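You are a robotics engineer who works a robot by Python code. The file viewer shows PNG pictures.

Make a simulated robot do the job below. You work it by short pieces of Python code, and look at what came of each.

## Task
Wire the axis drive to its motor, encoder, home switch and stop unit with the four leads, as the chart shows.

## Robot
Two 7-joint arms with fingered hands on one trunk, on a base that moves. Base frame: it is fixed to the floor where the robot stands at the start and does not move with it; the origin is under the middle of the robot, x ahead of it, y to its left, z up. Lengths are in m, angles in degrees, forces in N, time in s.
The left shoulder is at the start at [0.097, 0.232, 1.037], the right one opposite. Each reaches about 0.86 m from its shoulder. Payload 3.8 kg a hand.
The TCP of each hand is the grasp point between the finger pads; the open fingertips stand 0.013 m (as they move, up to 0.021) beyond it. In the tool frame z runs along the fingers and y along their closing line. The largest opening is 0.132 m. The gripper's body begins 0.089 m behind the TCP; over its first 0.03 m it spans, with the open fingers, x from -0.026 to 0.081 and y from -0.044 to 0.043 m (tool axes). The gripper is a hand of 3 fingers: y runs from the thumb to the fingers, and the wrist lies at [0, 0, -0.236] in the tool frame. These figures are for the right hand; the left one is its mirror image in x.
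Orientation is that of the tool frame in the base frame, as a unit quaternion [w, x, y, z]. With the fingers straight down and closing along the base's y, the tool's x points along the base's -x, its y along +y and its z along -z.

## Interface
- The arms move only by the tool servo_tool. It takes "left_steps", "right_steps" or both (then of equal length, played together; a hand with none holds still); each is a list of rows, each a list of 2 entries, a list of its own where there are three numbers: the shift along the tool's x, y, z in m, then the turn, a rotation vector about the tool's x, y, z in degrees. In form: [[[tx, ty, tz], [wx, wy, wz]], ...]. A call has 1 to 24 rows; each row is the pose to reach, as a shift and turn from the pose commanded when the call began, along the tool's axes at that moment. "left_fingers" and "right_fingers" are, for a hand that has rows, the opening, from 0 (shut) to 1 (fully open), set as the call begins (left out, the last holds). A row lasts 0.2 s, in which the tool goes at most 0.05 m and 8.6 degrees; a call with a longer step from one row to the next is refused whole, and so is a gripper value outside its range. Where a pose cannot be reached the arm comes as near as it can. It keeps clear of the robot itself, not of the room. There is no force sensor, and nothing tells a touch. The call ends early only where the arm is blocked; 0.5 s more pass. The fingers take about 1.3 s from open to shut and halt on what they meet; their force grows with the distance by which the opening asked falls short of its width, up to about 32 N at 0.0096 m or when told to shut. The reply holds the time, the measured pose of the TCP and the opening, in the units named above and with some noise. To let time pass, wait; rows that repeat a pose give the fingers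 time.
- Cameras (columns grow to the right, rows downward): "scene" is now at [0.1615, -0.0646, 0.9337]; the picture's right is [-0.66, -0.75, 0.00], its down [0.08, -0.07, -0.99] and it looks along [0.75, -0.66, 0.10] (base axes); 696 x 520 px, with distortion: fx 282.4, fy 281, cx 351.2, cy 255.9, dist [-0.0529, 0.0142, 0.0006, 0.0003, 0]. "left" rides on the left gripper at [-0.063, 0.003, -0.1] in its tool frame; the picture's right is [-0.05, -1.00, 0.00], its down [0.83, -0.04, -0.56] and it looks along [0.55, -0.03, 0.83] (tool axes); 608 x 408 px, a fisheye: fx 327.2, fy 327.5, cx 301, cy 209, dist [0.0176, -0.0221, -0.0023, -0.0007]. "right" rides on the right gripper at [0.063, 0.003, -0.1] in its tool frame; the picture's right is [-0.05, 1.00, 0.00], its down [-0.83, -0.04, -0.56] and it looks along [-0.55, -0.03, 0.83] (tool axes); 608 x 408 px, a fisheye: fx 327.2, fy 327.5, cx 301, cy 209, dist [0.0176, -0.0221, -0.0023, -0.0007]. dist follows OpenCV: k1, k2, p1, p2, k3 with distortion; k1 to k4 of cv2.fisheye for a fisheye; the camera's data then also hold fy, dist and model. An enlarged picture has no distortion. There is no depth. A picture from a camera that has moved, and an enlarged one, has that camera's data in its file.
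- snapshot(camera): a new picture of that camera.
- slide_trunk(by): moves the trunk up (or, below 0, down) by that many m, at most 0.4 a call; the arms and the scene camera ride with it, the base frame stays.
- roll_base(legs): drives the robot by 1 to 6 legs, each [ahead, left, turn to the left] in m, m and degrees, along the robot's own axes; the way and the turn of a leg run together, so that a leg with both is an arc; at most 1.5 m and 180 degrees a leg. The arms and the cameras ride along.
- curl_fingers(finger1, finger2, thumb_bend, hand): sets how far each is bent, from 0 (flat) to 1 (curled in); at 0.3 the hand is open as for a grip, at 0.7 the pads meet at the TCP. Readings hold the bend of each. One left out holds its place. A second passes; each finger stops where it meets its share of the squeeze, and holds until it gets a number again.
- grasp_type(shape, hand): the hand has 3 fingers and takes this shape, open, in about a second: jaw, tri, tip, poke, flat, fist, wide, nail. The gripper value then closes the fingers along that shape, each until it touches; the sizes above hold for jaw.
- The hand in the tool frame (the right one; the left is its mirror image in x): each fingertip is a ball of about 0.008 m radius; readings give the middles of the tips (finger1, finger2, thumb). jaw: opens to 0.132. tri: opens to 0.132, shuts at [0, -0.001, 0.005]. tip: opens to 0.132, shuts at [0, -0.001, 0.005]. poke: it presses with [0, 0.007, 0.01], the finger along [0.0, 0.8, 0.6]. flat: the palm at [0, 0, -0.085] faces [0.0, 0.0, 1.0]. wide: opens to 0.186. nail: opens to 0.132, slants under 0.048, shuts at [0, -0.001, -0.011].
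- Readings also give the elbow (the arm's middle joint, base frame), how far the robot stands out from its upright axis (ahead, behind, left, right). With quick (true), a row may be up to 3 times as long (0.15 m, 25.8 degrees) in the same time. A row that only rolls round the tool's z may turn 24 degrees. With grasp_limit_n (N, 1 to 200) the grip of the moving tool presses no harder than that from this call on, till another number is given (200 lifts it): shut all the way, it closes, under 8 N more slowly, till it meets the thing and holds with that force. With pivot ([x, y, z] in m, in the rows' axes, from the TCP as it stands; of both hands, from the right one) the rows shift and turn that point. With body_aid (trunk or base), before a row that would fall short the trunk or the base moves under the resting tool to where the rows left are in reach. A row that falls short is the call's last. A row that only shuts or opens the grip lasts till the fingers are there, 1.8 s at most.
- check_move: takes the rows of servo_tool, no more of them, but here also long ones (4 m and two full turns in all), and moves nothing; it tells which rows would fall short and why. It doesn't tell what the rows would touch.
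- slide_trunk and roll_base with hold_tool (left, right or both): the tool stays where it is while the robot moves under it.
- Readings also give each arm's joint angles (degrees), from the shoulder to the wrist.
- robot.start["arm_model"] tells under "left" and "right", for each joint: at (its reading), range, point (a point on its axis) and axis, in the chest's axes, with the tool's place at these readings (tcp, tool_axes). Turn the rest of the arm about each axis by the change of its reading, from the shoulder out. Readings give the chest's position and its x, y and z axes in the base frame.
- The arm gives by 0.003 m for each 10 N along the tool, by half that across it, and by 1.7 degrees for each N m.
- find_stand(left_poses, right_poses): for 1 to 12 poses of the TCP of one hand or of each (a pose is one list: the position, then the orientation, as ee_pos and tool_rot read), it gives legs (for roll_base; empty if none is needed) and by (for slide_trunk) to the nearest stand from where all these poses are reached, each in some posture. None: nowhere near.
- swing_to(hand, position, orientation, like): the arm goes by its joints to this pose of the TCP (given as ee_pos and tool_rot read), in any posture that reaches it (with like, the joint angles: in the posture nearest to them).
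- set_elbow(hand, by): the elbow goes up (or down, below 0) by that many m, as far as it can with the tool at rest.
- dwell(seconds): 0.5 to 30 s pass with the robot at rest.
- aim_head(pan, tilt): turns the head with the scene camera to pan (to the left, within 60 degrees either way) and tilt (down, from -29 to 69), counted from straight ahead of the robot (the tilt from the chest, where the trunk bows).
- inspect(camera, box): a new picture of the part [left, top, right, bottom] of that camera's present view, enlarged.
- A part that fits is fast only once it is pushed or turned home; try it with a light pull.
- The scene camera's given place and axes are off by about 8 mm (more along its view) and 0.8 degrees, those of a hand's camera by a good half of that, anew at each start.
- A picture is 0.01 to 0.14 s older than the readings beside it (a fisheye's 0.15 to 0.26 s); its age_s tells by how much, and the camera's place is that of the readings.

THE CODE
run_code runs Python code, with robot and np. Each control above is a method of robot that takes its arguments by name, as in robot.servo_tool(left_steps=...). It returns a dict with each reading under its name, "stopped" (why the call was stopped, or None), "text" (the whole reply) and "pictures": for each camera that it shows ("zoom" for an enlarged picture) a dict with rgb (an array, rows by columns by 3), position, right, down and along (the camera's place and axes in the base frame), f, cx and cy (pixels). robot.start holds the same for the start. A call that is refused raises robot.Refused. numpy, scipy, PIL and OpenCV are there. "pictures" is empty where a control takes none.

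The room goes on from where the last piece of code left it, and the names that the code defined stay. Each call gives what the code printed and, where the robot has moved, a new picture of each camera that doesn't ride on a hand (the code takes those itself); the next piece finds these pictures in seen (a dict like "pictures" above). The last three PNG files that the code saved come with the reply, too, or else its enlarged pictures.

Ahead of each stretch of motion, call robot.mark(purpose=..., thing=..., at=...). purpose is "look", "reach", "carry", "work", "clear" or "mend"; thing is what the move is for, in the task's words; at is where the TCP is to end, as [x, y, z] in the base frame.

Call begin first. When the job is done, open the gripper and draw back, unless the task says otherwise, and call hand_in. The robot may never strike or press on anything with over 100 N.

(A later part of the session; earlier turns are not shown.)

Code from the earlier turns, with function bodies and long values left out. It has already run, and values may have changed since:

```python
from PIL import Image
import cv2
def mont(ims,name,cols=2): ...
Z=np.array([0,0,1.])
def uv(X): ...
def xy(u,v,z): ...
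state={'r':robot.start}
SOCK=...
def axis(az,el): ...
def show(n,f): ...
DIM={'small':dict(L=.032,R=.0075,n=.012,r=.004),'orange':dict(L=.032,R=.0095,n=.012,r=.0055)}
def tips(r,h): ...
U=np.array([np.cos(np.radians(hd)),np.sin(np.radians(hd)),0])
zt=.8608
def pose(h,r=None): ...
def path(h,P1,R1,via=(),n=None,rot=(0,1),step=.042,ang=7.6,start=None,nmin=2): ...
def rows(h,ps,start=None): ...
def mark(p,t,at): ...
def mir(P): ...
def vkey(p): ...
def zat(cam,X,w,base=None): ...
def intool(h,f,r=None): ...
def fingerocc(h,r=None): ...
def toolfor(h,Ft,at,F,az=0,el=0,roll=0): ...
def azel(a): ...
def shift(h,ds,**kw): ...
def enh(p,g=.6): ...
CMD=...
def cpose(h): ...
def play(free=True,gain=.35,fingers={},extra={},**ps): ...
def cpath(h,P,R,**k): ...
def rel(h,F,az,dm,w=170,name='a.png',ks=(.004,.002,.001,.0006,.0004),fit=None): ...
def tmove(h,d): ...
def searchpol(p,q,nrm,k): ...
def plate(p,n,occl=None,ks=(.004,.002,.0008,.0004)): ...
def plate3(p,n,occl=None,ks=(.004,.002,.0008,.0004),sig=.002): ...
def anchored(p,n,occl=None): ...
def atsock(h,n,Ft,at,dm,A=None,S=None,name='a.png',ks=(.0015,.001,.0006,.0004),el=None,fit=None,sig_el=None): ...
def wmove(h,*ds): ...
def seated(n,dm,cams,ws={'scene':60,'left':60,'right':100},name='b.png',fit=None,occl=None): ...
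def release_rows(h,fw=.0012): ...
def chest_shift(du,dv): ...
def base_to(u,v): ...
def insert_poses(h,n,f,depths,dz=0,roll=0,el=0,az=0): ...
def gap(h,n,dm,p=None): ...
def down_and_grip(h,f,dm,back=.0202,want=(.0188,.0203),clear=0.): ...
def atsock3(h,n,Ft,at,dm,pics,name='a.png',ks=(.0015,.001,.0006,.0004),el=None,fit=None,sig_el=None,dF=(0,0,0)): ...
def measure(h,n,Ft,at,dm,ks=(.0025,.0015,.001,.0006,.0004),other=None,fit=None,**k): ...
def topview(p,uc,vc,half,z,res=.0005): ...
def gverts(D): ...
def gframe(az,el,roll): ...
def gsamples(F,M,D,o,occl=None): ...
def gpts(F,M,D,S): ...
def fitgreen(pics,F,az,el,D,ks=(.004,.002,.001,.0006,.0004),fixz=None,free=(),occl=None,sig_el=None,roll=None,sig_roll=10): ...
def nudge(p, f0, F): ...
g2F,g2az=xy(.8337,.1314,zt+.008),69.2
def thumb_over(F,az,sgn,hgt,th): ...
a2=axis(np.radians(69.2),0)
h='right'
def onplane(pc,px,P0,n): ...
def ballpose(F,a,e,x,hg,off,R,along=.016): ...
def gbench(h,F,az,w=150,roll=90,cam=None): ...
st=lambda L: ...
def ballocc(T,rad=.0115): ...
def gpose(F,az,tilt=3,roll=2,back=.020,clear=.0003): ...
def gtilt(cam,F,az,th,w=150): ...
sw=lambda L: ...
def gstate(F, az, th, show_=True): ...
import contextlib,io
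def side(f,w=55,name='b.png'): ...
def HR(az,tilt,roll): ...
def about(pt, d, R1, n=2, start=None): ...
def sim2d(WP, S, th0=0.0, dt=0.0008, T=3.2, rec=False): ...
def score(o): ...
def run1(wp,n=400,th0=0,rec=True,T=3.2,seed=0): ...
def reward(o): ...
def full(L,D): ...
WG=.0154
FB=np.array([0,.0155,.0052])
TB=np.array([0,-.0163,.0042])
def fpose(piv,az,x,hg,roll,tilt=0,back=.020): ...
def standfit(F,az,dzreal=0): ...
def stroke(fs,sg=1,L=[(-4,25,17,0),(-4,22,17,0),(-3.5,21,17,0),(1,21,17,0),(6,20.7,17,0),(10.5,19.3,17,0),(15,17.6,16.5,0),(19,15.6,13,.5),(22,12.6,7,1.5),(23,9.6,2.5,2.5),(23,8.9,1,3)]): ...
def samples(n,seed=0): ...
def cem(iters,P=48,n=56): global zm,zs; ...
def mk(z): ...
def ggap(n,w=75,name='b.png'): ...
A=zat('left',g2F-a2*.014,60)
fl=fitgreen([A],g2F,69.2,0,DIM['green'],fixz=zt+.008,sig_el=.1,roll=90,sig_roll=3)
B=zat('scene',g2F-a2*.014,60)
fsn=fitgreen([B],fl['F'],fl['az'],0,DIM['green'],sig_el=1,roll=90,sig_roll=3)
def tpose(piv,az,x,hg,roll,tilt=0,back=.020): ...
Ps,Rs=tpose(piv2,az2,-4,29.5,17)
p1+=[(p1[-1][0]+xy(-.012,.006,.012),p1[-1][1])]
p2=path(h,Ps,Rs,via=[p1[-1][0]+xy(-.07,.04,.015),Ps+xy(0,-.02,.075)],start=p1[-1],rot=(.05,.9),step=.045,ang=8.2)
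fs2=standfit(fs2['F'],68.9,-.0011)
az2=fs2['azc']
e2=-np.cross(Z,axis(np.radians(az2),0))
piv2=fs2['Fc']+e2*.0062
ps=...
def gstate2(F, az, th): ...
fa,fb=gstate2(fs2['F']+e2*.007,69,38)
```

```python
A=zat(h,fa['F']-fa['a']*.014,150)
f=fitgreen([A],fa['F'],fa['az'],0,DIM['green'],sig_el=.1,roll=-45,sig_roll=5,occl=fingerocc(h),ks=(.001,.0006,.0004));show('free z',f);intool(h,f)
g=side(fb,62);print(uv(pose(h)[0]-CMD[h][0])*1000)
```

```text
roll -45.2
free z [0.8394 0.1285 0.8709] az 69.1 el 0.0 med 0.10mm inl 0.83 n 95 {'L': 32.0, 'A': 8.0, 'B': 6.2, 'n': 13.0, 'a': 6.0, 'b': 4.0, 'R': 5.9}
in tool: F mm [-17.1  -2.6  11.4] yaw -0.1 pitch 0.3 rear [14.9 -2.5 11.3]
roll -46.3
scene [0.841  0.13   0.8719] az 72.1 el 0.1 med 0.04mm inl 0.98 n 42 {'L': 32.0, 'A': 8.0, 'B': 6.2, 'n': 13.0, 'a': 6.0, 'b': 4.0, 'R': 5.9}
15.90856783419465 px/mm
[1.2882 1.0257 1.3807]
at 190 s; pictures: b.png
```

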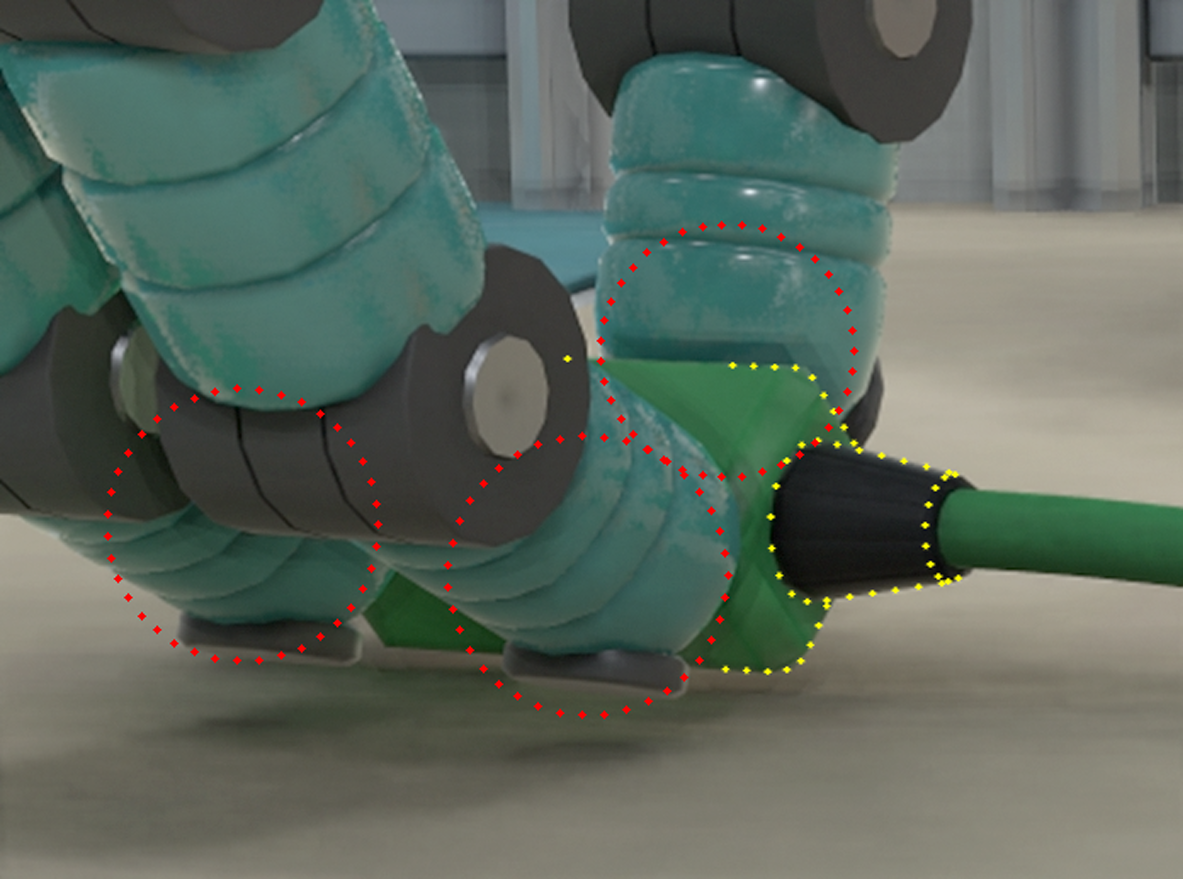

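View /workdir/runs/start0/b.png

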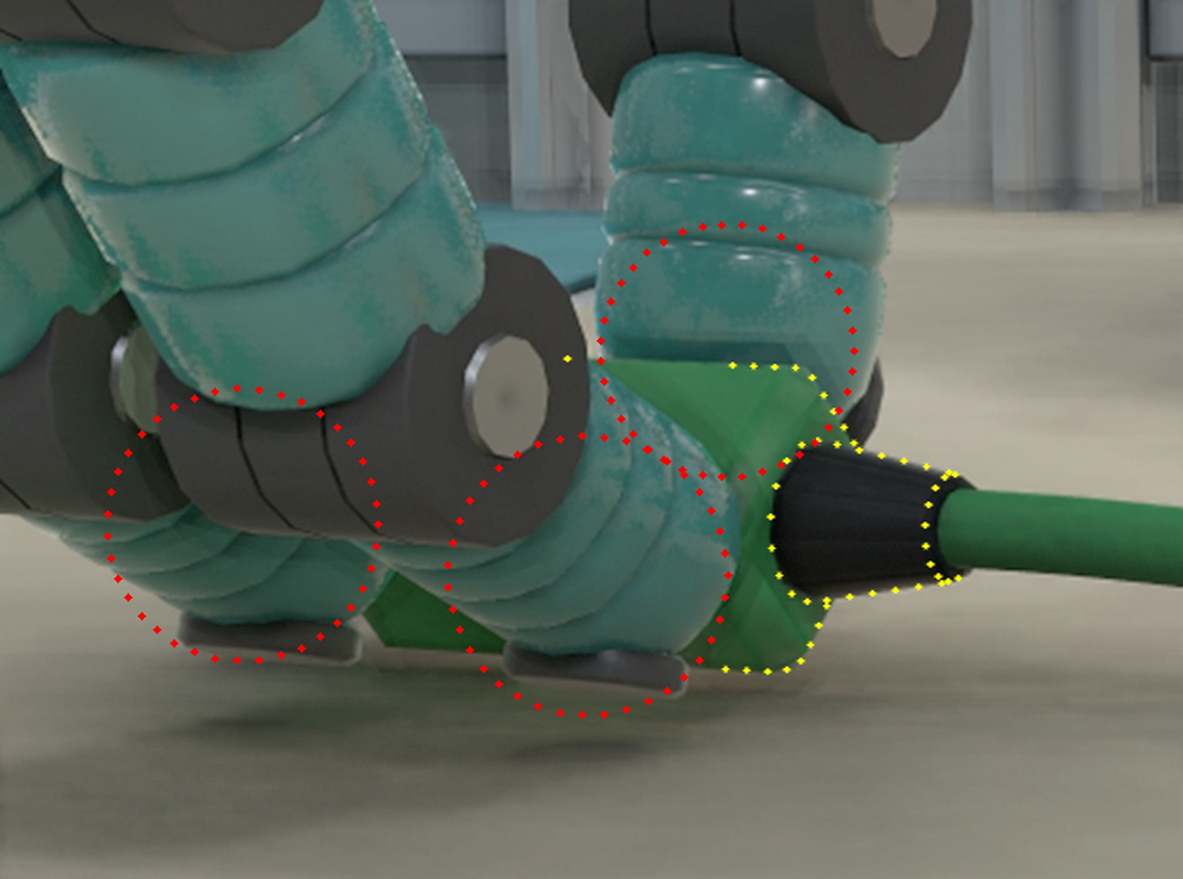

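```python
L3=[(15,16.2,13.8,0,0),(17,14.5,10.8,0,0),(19.2,13,8,.5,.3),(21.5,11.3,5,1.3,1.2),(23,9.2,1.6,2.4,2.4),(23,8.9,.8,3,2.8)]
ps=[tpose(piv2,az2,x-2.2,hg,ro,ti,back=.0200+b/1000) for x,hg,ro,ti,b in L3]
r=play(right=ps+[ps[-1]],free=False)
fa,fb=gstate2(fa['F']+e2*.007,69,86);g=side(fa,62)
```

```text
t 191.5 stopped None
right [0.8357 0.1077 0.8755] az 69.47 tilt 2.97 roll 0.86 w 0.0141 [140.9, 31.0, -94.3, 77.7, -65.0, 77.8, 93.0] [[0.0129, 0.0155, 0.0049], [-0.0124, 0.0159, 0.0051], [0.0004, -0.0157, 0.0033]]
right off aim mm [-0.4  1.1  1.2] deg [ 0.13  0.03 -0.14]
th 79.3 [0.8434 0.1261 0.8685] az 67.7 el 0.0 med 0.10mm inl 0.75 n 89 {'L': 32.0, 'A': 8.0, 'B': 6.2, 'n': 13.0, 'a': 6.0, 'b': 4.0, 'R': 5.9}
in tool: F mm [-19.5  -0.9   8. ] yaw -1.8 pitch 2.9 rear [12.4  0.1  6.4]
  tips (back,x,h) mm [[33.0, -8.6, 9.3], [7.8, -9.8, 10.4], [19.6, 22.2, 11.1]]
th 79.4 [0.8442 0.1277 0.8684] az 67.2 el 0.0 med 0.09mm inl 0.94 n 78 {'L': 32.0, 'A': 8.0, 'B': 6.2, 'n': 13.0, 'a': 6.0, 'b': 4.0, 'R': 5.9}
in tool: F mm [-21.3  -1.    8.2] yaw -2.3 pitch 2.9 rear [10.6  0.3  6.5]
  tips (back,x,h) mm [[35.0, -8.4, 9.3], [9.7, -9.8, 10.4], [21.3, 22.3, 11.1]]
roll -9.5
scene [0.8533 0.1317 0.8674] az 79.6 el 0.4 med 0.07mm inl 0.83 n 24 {'L': 32.0, 'A': 8.0, 'B': 6.2, 'n': 13.0, 'a': 6.0, 'b': 4.0, 'R': 5.9}
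15.815658553354028 px/mm
at 192 s; pictures: scene, b.png
```

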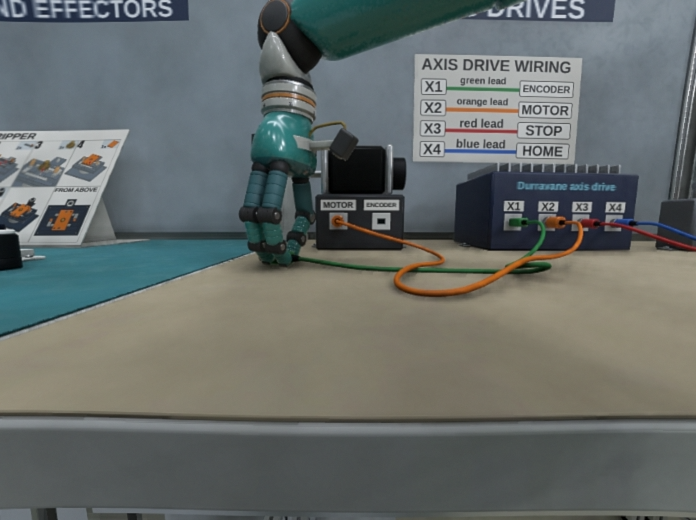

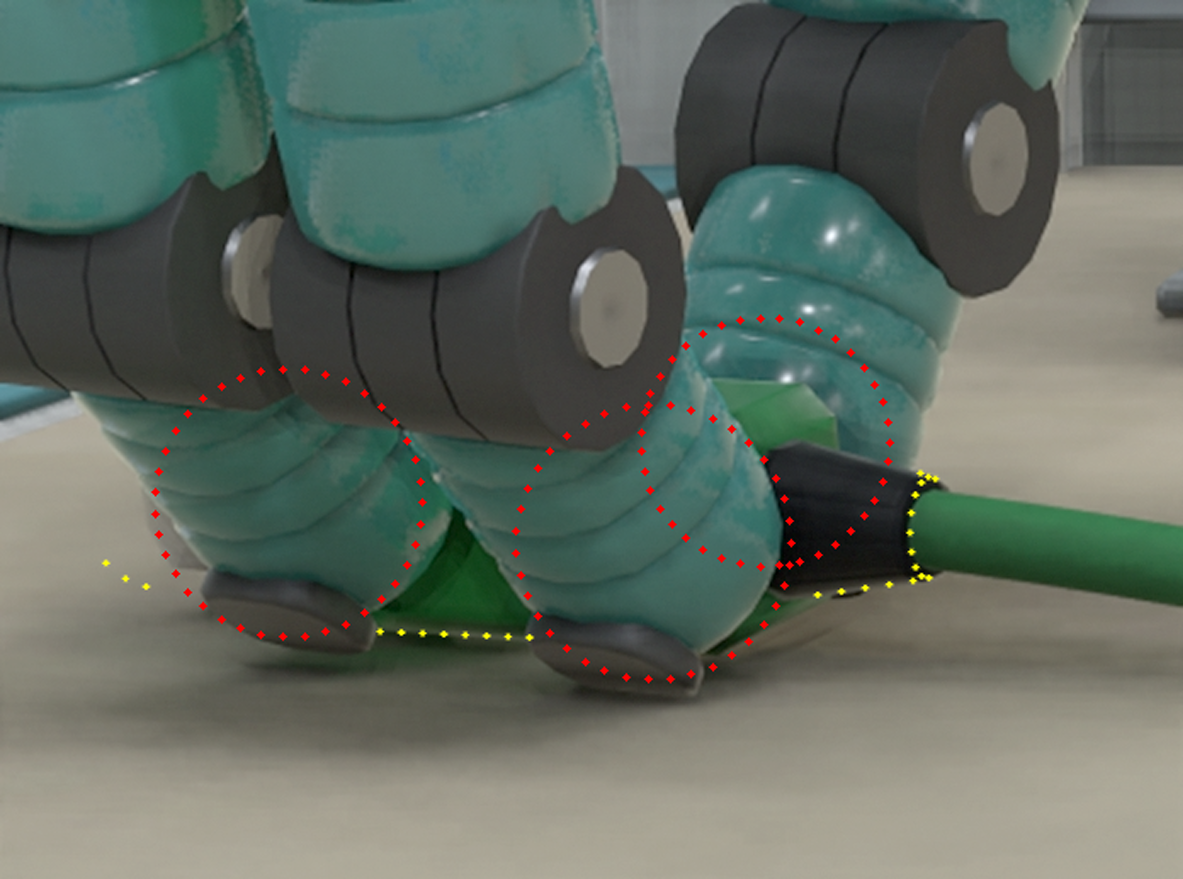

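View /workdir/runs/start0/a.png

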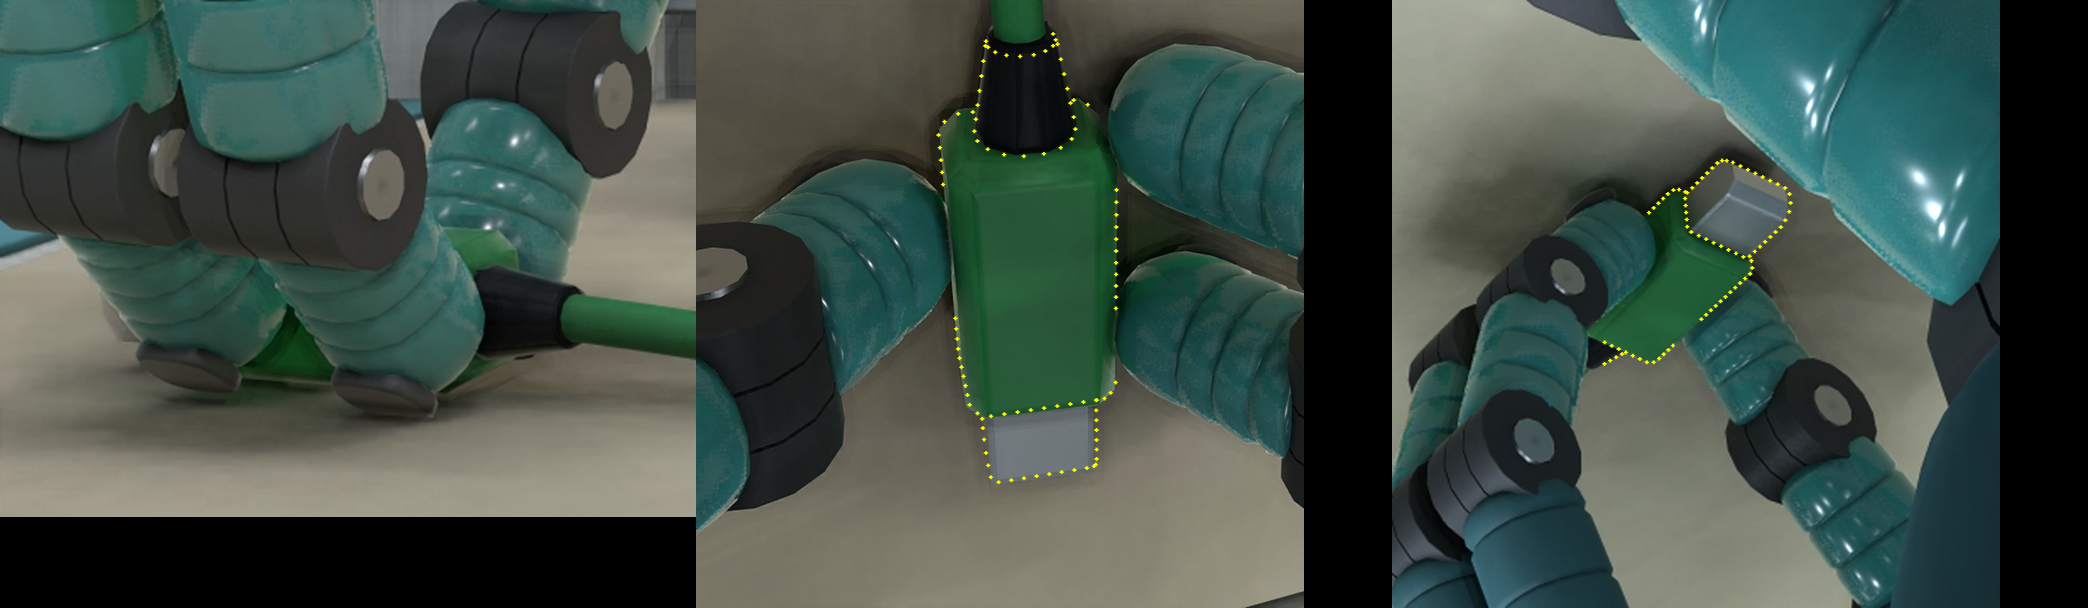

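```python
ps=about(FB,Z*.0007+e2*.0015,HR(69,3,4.2),2)
mark('reach','green lead plug (other end)',ps[-1][0])
r=play(right=ps,free=False)
r=play(right=[CMD[h]],fingers={'right':0},free=False,extra=dict(grasp_limit_n=200))
fa,fb=gstate2(fa['F']+e2*.001,69,86);g=side(fa,62)
```

```text
t 192.4 stopped None
right [0.837  0.106  0.8751] az 69.32 tilt 3.17 roll 4.01 w 0.0159 [139.5, 31.1, -93.3, 75.3, -62.9, 79.0, 90.4] [[0.0129, 0.0155, 0.0049], [-0.0124, 0.0159, 0.0051], [0.0009, -0.0161, 0.0031]]
right off aim mm [-0.7  0.   1. ] deg [ 0.16 -0.15 -0.33]
t 193.4 stopped None
right [0.838  0.1061 0.8753] az 69.16 tilt 3.04 roll 4.32 w 0.0142 [139.3, 31.0, -93.2, 74.8, -62.7, 79.3, 90.1] [[0.013, 0.0141, 0.0047], [-0.0122, 0.0126, 0.0048], [-0.0001, -0.0134, 0.0028]]
right off aim mm [0.2 0.1 1.2] deg [-0.13 -0.03 -0.17]
th 84.0 [0.8464 0.1258 0.8679] az 65.9 el 0.0 med 0.09mm inl 0.79 n 75 {'L': 32.0, 'A': 8.0, 'B': 6.2, 'n': 13.0, 'a': 6.0, 'b': 4.0, 'R': 5.9}
in tool: F mm [-21.   -1.5   8.4] yaw -3.5 pitch 2.8 rear [10.9  0.4  6.9]
  tips (back,x,h) mm [[35.0, -6.0, 10.1], [9.8, -5.9, 11.2], [20.4, 20.8, 10.6]]
th 82.4 [0.8471 0.1245 0.8681] az 66.2 el -0.0 med 0.09mm inl 0.95 n 63 {'L': 32.0, 'A': 8.0, 'B': 6.2, 'n': 13.0, 'a': 6.0, 'b': 4.0, 'R': 5.9}
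in tool: F mm [-20.   -2.7   8.1] yaw -3.2 pitch 2.8 rear [11.9 -0.9  6.5]
  tips (back,x,h) mm [[34.0, -7.6, 10.1], [8.8, -7.4, 11.2], [19.5, 19.3, 10.6]]
roll -5.3
scene [0.85   0.1335 0.867 ] az 95.1 el 0.3 med 0.07mm inl 0.94 n 18 {'L': 32.0, 'A': 8.0, 'B': 6.2, 'n': 13.0, 'a': 6.0, 'b': 4.0, 'R': 5.9}
15.362706641293034 px/mm
at 193 s; pictures: scene, b.png
```

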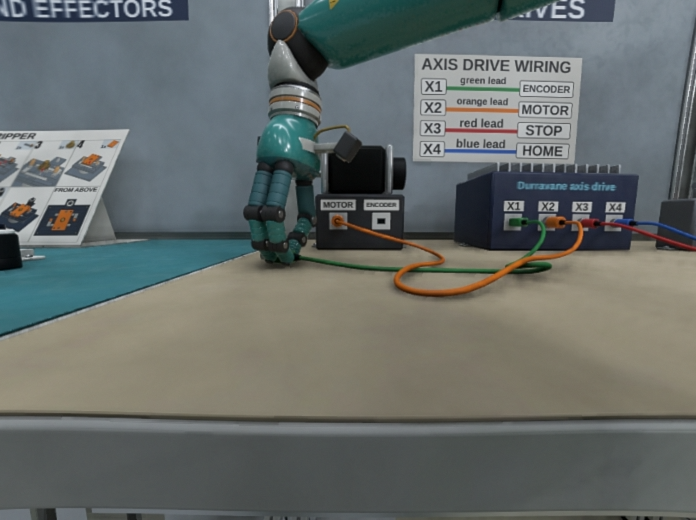

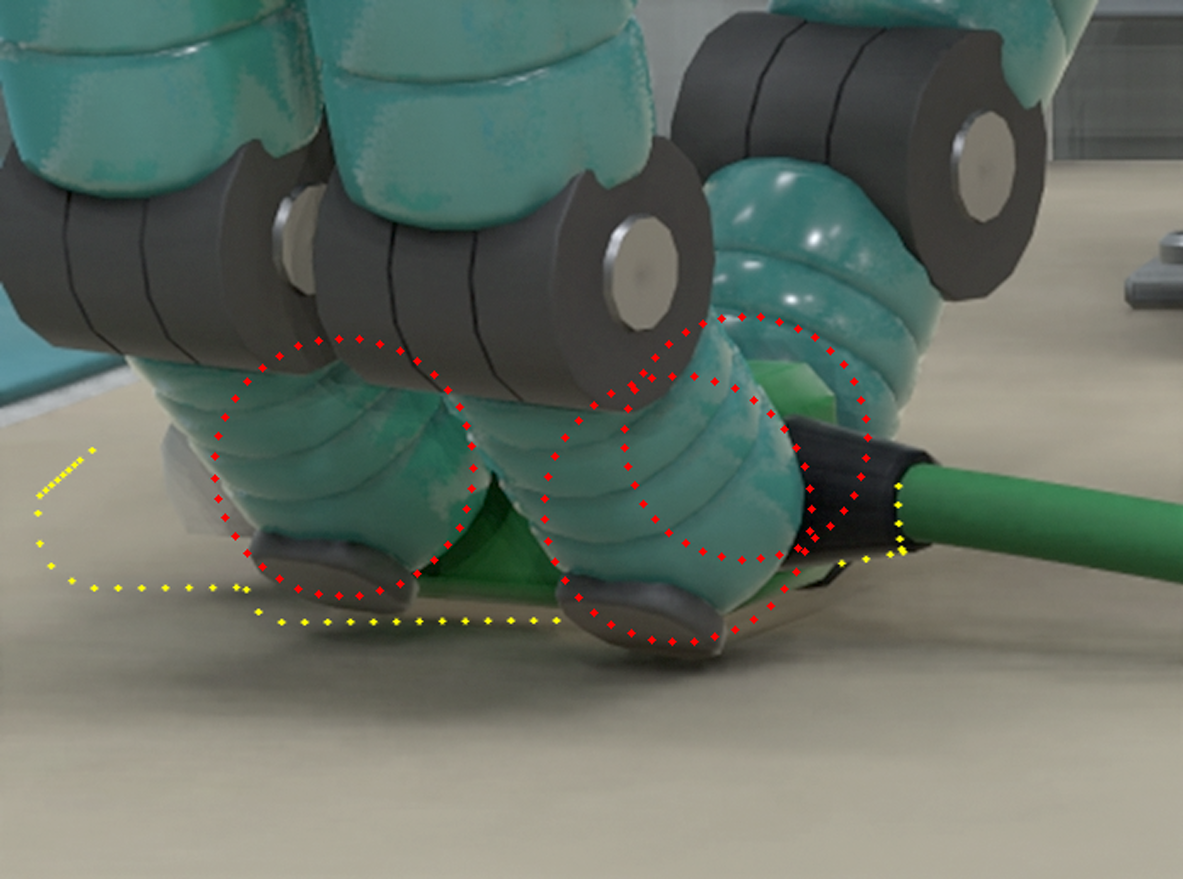

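View /workdir/runs/start0/a.png

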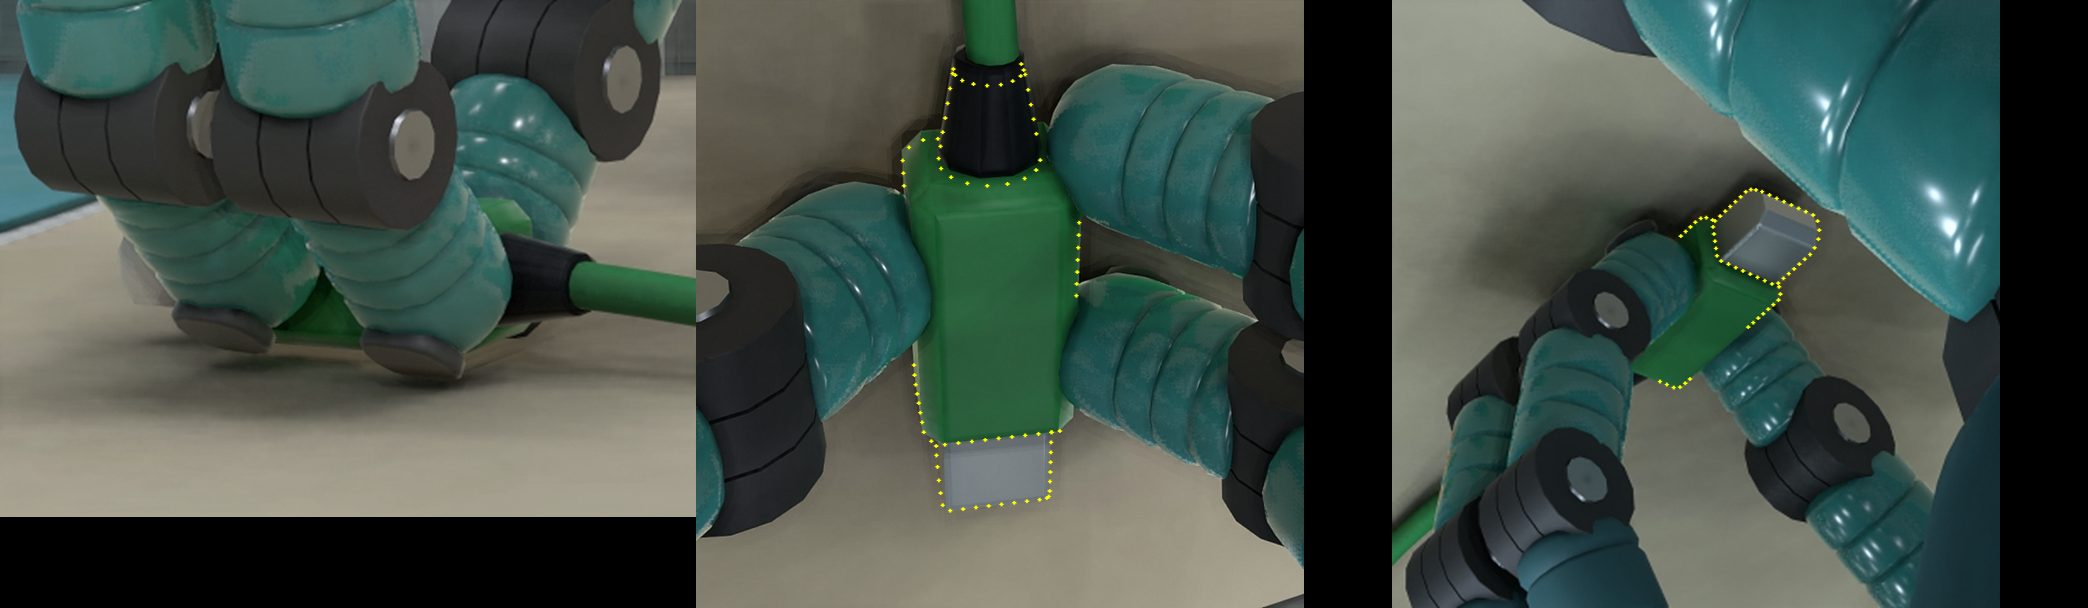

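```python
Ft2=np.array([-.0203,-.0015,.0072]);at2=np.array([-1,np.sin(np.radians(-3.4)),np.sin(np.radians(2.8))]);at2/=np.linalg.norm(at2)
Pt,Rt=toolfor(h,Ft2,at2,SOCK['ENC']-U*.023,roll=10)
Pc,Rc=CMD[h]
ps=cpath(h,Pt,Rt,via=[Pc+Z*.075+xy(.005,0,0),xy(.885,.06,.96),xy(.925,-.02,.95)],rot=(.08,.9),step=.03,ang=8.2)
for p,R in ps: print(np.round(uv(p),3),end='')
print(len(ps));print(robot.check_move(right_steps=rows(h,ps+[(Pt+U*.03,Rt)],CMD[h]))['text'][:400])
```

```text
[0.838 0.106 0.881][0.841 0.104 0.897][0.848 0.098 0.916][0.858 0.086 0.932][0.87  0.071 0.941][0.882 0.053 0.946][0.895 0.036 0.947][0.908 0.018 0.946][0.92  0.001 0.941][ 0.933 -0.014  0.931][ 0.941 -0.02   0.922][ 0.944 -0.021  0.918]12
every row is in reach
right fingertips at the last pose, as now bent (base frame): [[0.877, -0.396, 0.914], [0.899, -0.406, 0.915], [0.878, -0.426, 0.912]]
at 193 s; pictures: scene
```

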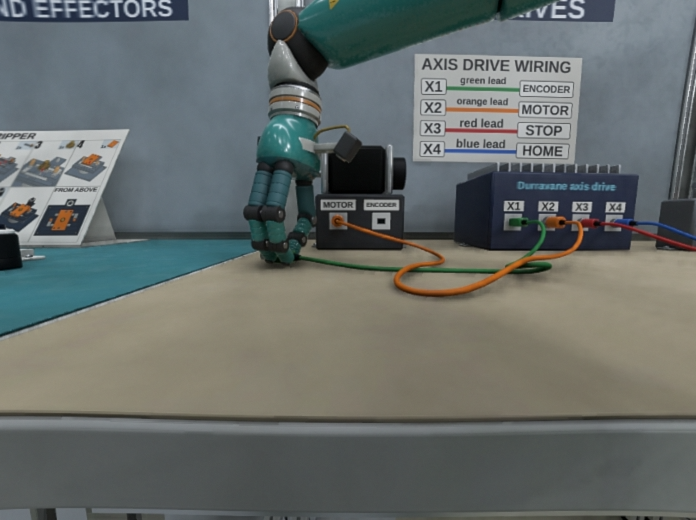

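```python
mark('carry','green lead plug to ENCODER',Pt)
r=play(right=ps+[ps[-1]])
f=measure(h,'ENC',Ft2,at2,'green',fit=fitgreen,other='left')
C=zat('left',SOCK['ENC']-U*.02,60);Image.fromarray(enh(C,.7)).save('b.png')
```

```text
t 196.3 stopped None
right [ 0.9439 -0.0218  0.9161] az 3.05 tilt 3.47 roll 10.30 w 0.0141 [141.9, 46.4, -101.7, 68.2, -56.7, 76.0, 132.8] [[0.013, 0.0141, 0.0047], [-0.0122, 0.0126, 0.0048], [-0.0001, -0.0134, 0.0028]]
right off aim mm [-0.4 -0.8 -1.5] deg [-0.33 -0.09 -0.21]
right plate seen off by mm [-1.2  1.2 -1.6] inl 0.93
scene plate seen off by mm [-1.  -1.2  0. ] inl 0.95
left plate seen off by mm [0. 0. 0.] inl nan
roll 0.2
all [ 0.9662 -0.0202  0.9149] az -0.1 el 2.0 med 0.09mm inl 0.69 n 116 {'L': 32.0, 'A': 8.0, 'B': 6.2, 'n': 13.0, 'a': 6.0, 'b': 4.0, 'R': 5.9}
in tool: F mm [-21.    0.9   4.3] yaw -3.4 pitch 0.9 rear [10.9  2.8  3.8]
tip-socket mm [-9.73 -0.07  3.87]
at 196 s; pictures: scene, a.png, b.png
```

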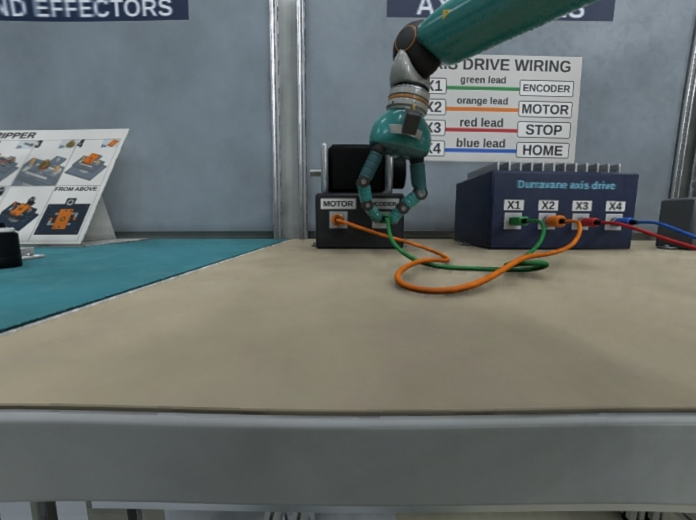

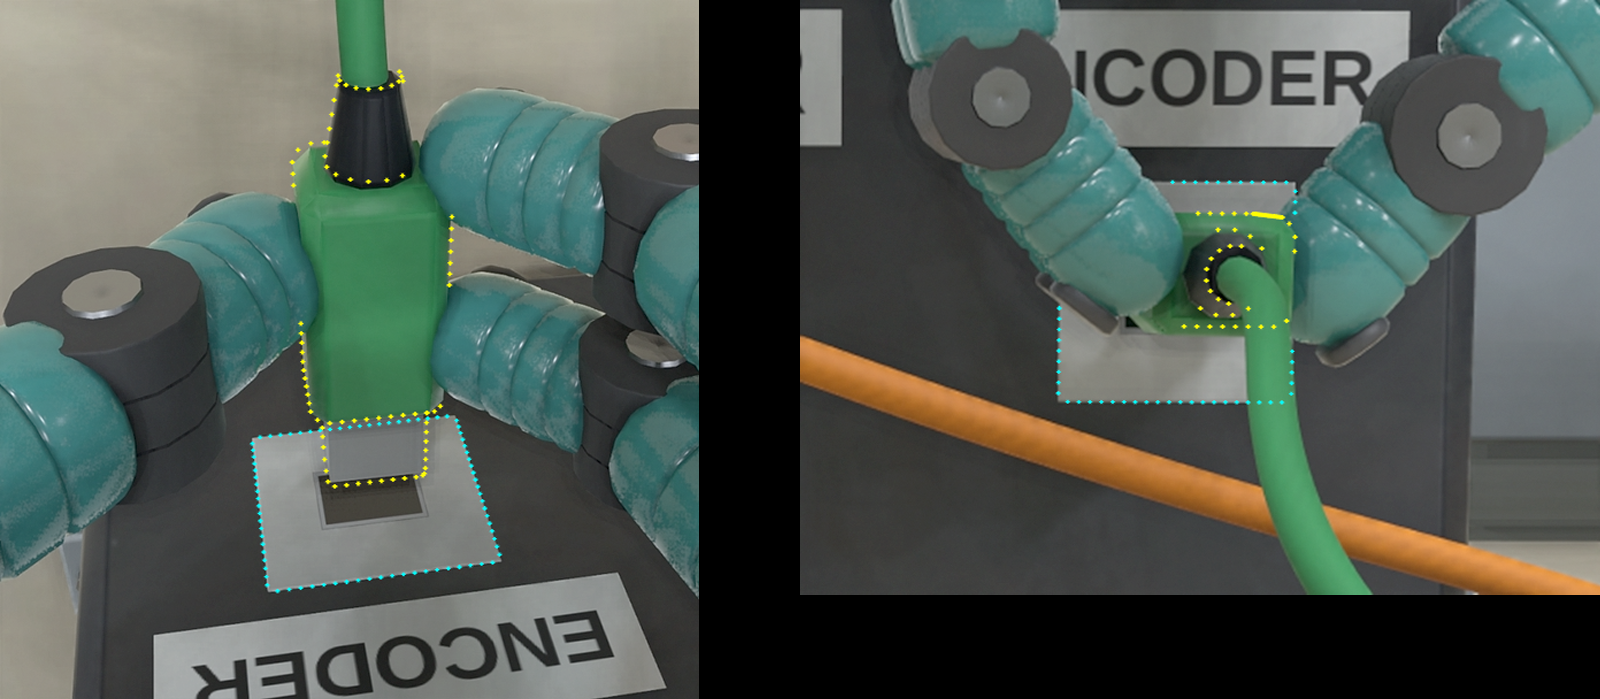

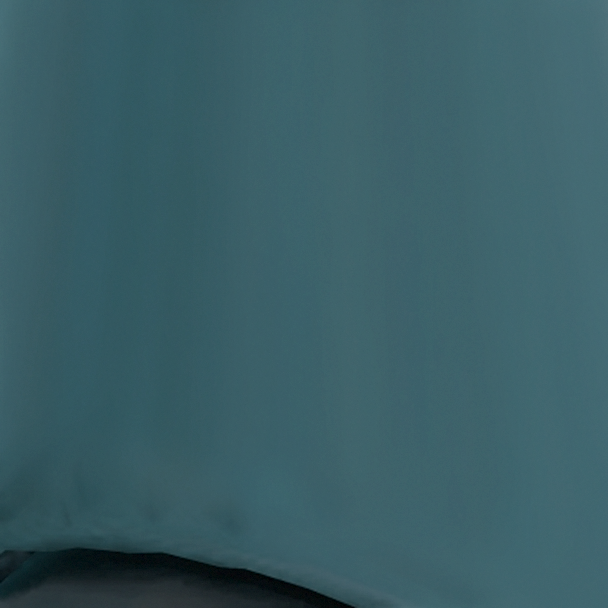

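```python
DIM['green']['B']=.0065
f=measure(h,'ENC',np.array([-.0205,0,.0065]),at2,'green',fit=fitgreen,sig_el=1.5,ks=(.0015,.001,.0006,.0004))
```

```text
right plate seen off by mm [-1.1  1.2 -1.7] inl 0.96
scene plate seen off by mm [-1.3 -1.2  0. ] inl 0.98
roll 1.3
all [ 0.9672 -0.0201  0.9135] az 0.2 el 0.1 med 0.07mm inl 0.77 n 104 {'L': 32.0, 'A': 8.0, 'B': 6.5, 'n': 13.0, 'a': 6.0, 'b': 4.0, 'R': 5.9}
in tool: F mm [-21.9   0.7   5.8] yaw -3.4 pitch 2.8 rear [10.   2.6  4.2]
tip-socket mm [-8.79  0.09  2.1 ]
at 196 s; pictures: a.png
```

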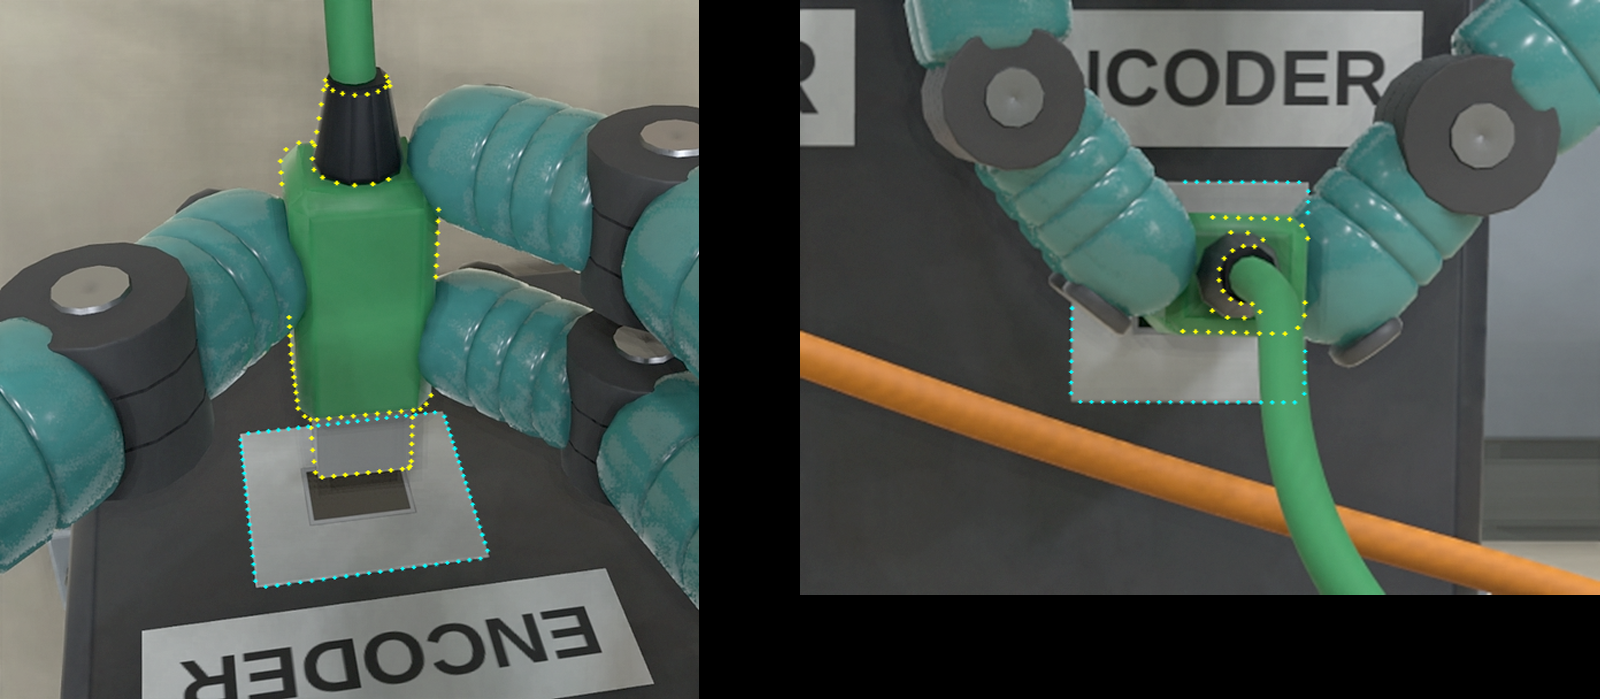

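View /workdir/runs/start0/a.png

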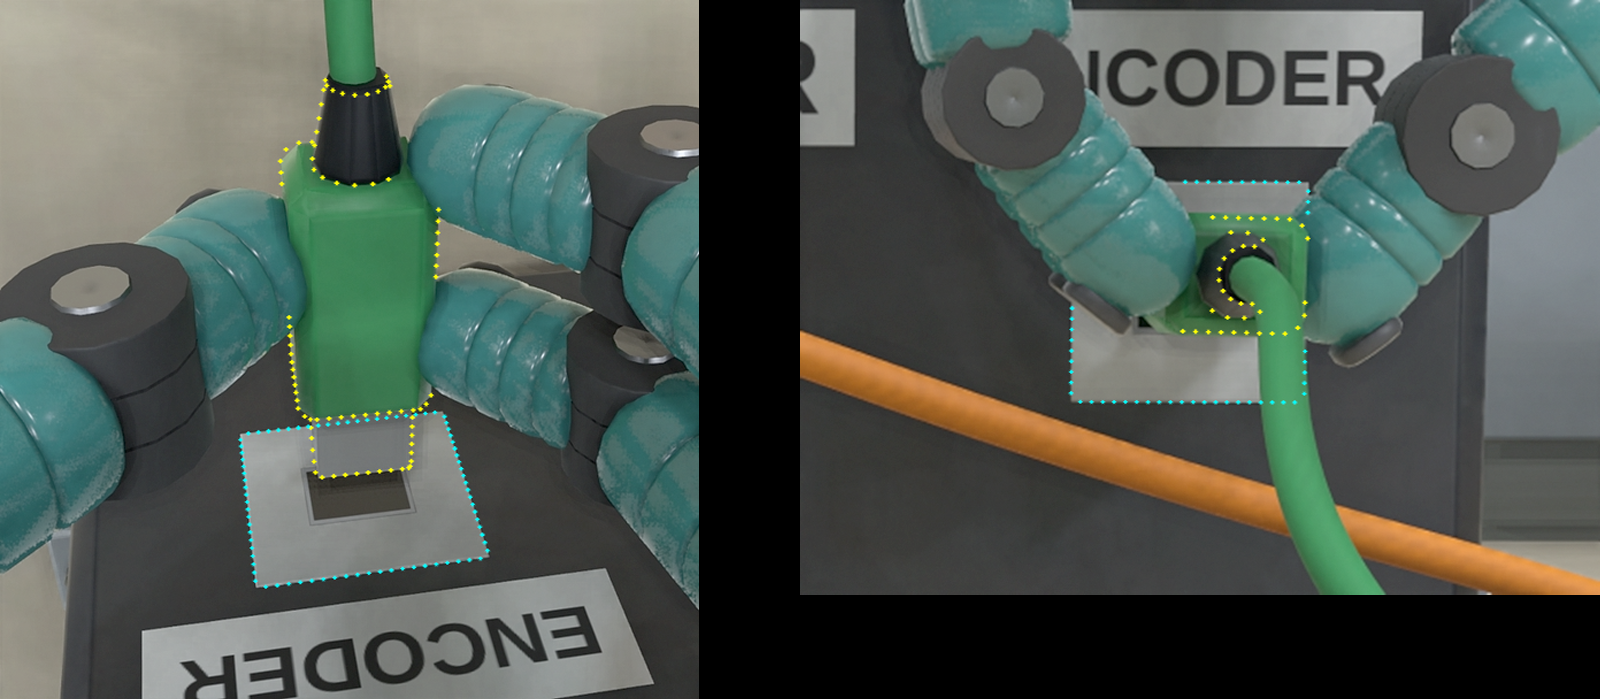

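```python
ps=insert_poses(h,'ENC',f,[-.006,-.003,0,.005,.010,.0135,.016,.0178,.0185,.0185],dz=-.0003,roll=-.5)
ps=[(P-Z*.0004*(k>=5),R) for k,(P,R) in enumerate(ps)]
mark('work','green lead plug into ENCODER',insert_poses(h,'ENC',f,[.012])[0][0])
r=play(right=ps,free=False)
A=zat(h,SOCK['ENC']-U*.016,170);B=zat('scene',SOCK['ENC']-U*.016,60)
mont([cv2.resize(enh(p,.7),None,fx=1.15,fy=1.15,interpolation=cv2.INTER_CUBIC) for p in (A,B)],'b.png',2)
```

```text
t 198.6 stopped None
right [ 0.9661 -0.0195  0.9152] az 2.91 tilt 2.68 roll 9.47 w 0.0142 [140.1, 41.5, -101.3, 57.7, -56.1, 79.6, 128.3] [[0.013, 0.0141, 0.0047], [-0.0122, 0.0126, 0.0048], [-0.0001, -0.0134, 0.0028]]
right off aim mm [-5.3  1.7  0.8] deg [ 0.13  0.57 -0.05]
at 199 s; pictures: scene, b.png
```

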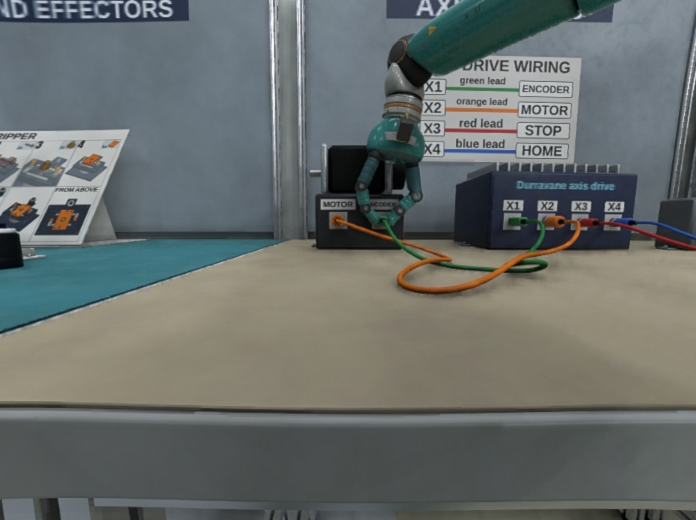

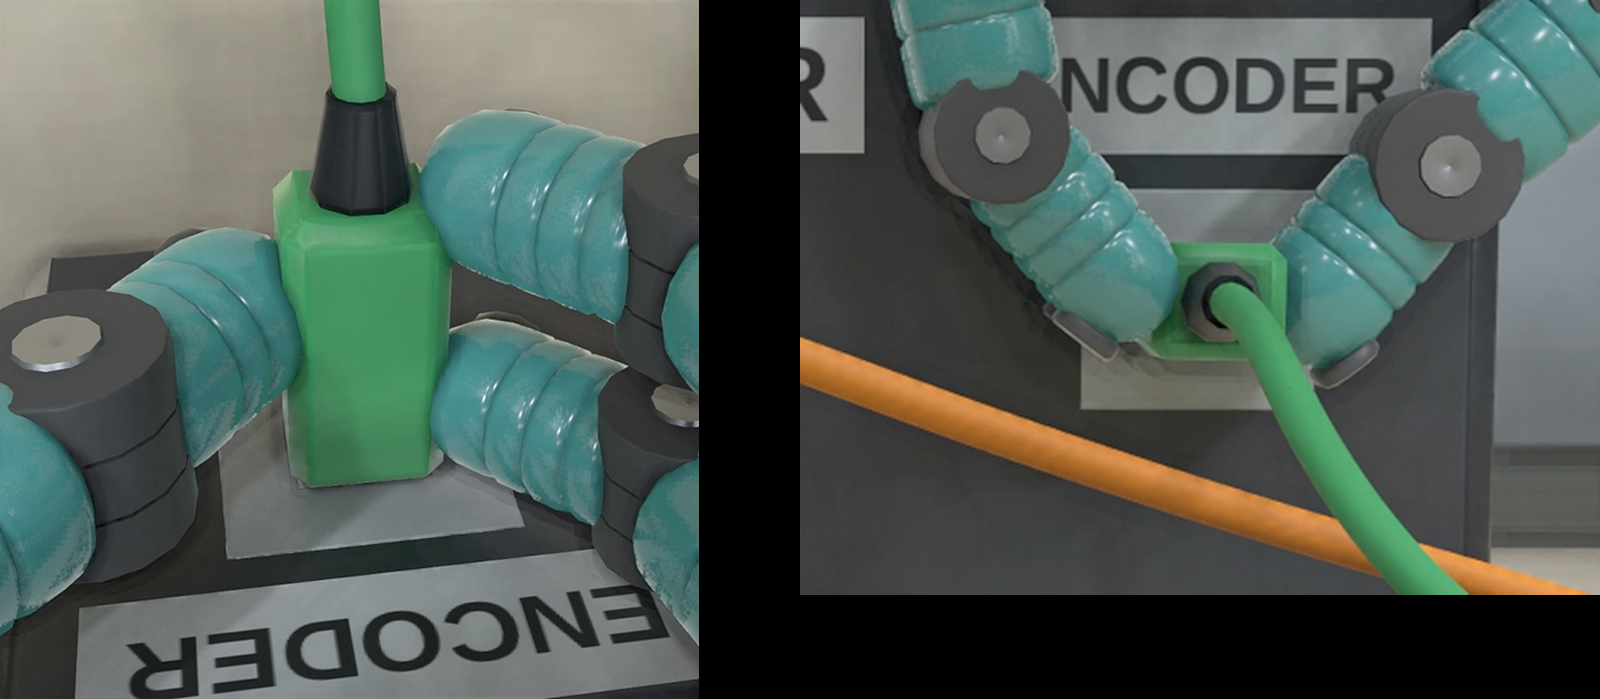

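```python
g0=ggap('ENC')
ps=wmove(h,(-.004,.0003,.0003),(-.0068,.0005,.0005),(-.0078,.0005,.0005),(-.0078,.0005,.0005))
mark('work','green lead plug in ENCODER (light pull)',ps[-1][0])
r=play(right=ps,free=False)
g1_=ggap('ENC',name='c.png')
```

```text
right plate seen off by mm [-1.9  0.5 -0.1] inl 0.97
roll 0.6
ENC [ 0.9878 -0.0199  0.9115] az -0.7 el 0.1 med 0.04mm inl 0.92 n 49 {'L': 32.0, 'A': 8.0, 'B': 6.5, 'n': 13.0, 'a': 6.0, 'b': 4.0, 'R': 5.9}
face-socket mm [-0.14  0.32 -0.  ]
t 199.5 stopped None
right [ 0.9652 -0.0219  0.9156] az 2.63 tilt 3.09 roll 9.68 w 0.0141 [140.6, 42.5, -101.4, 60.0, -56.5, 78.5, 129.6] [[0.013, 0.0141, 0.0047], [-0.0122, 0.0126, 0.0048], [-0.0001, -0.0134, 0.0028]]
right off aim mm [ 1.5 -1.2  0.7] deg [-0.07  0.12  0.16]
right plate seen off by mm [-1.5  1.1  0.3] inl 0.95
roll 0.2
ENC [ 0.9878 -0.0199  0.9115] az -0.9 el 0.1 med 0.04mm inl 0.90 n 51 {'L': 32.0, 'A': 8.0, 'B': 6.5, 'n': 13.0, 'a': 6.0, 'b': 4.0, 'R': 5.9}
face-socket mm [-0.2   0.32 -0.  ]
at 200 s; pictures: scene, b.png, c.png
```

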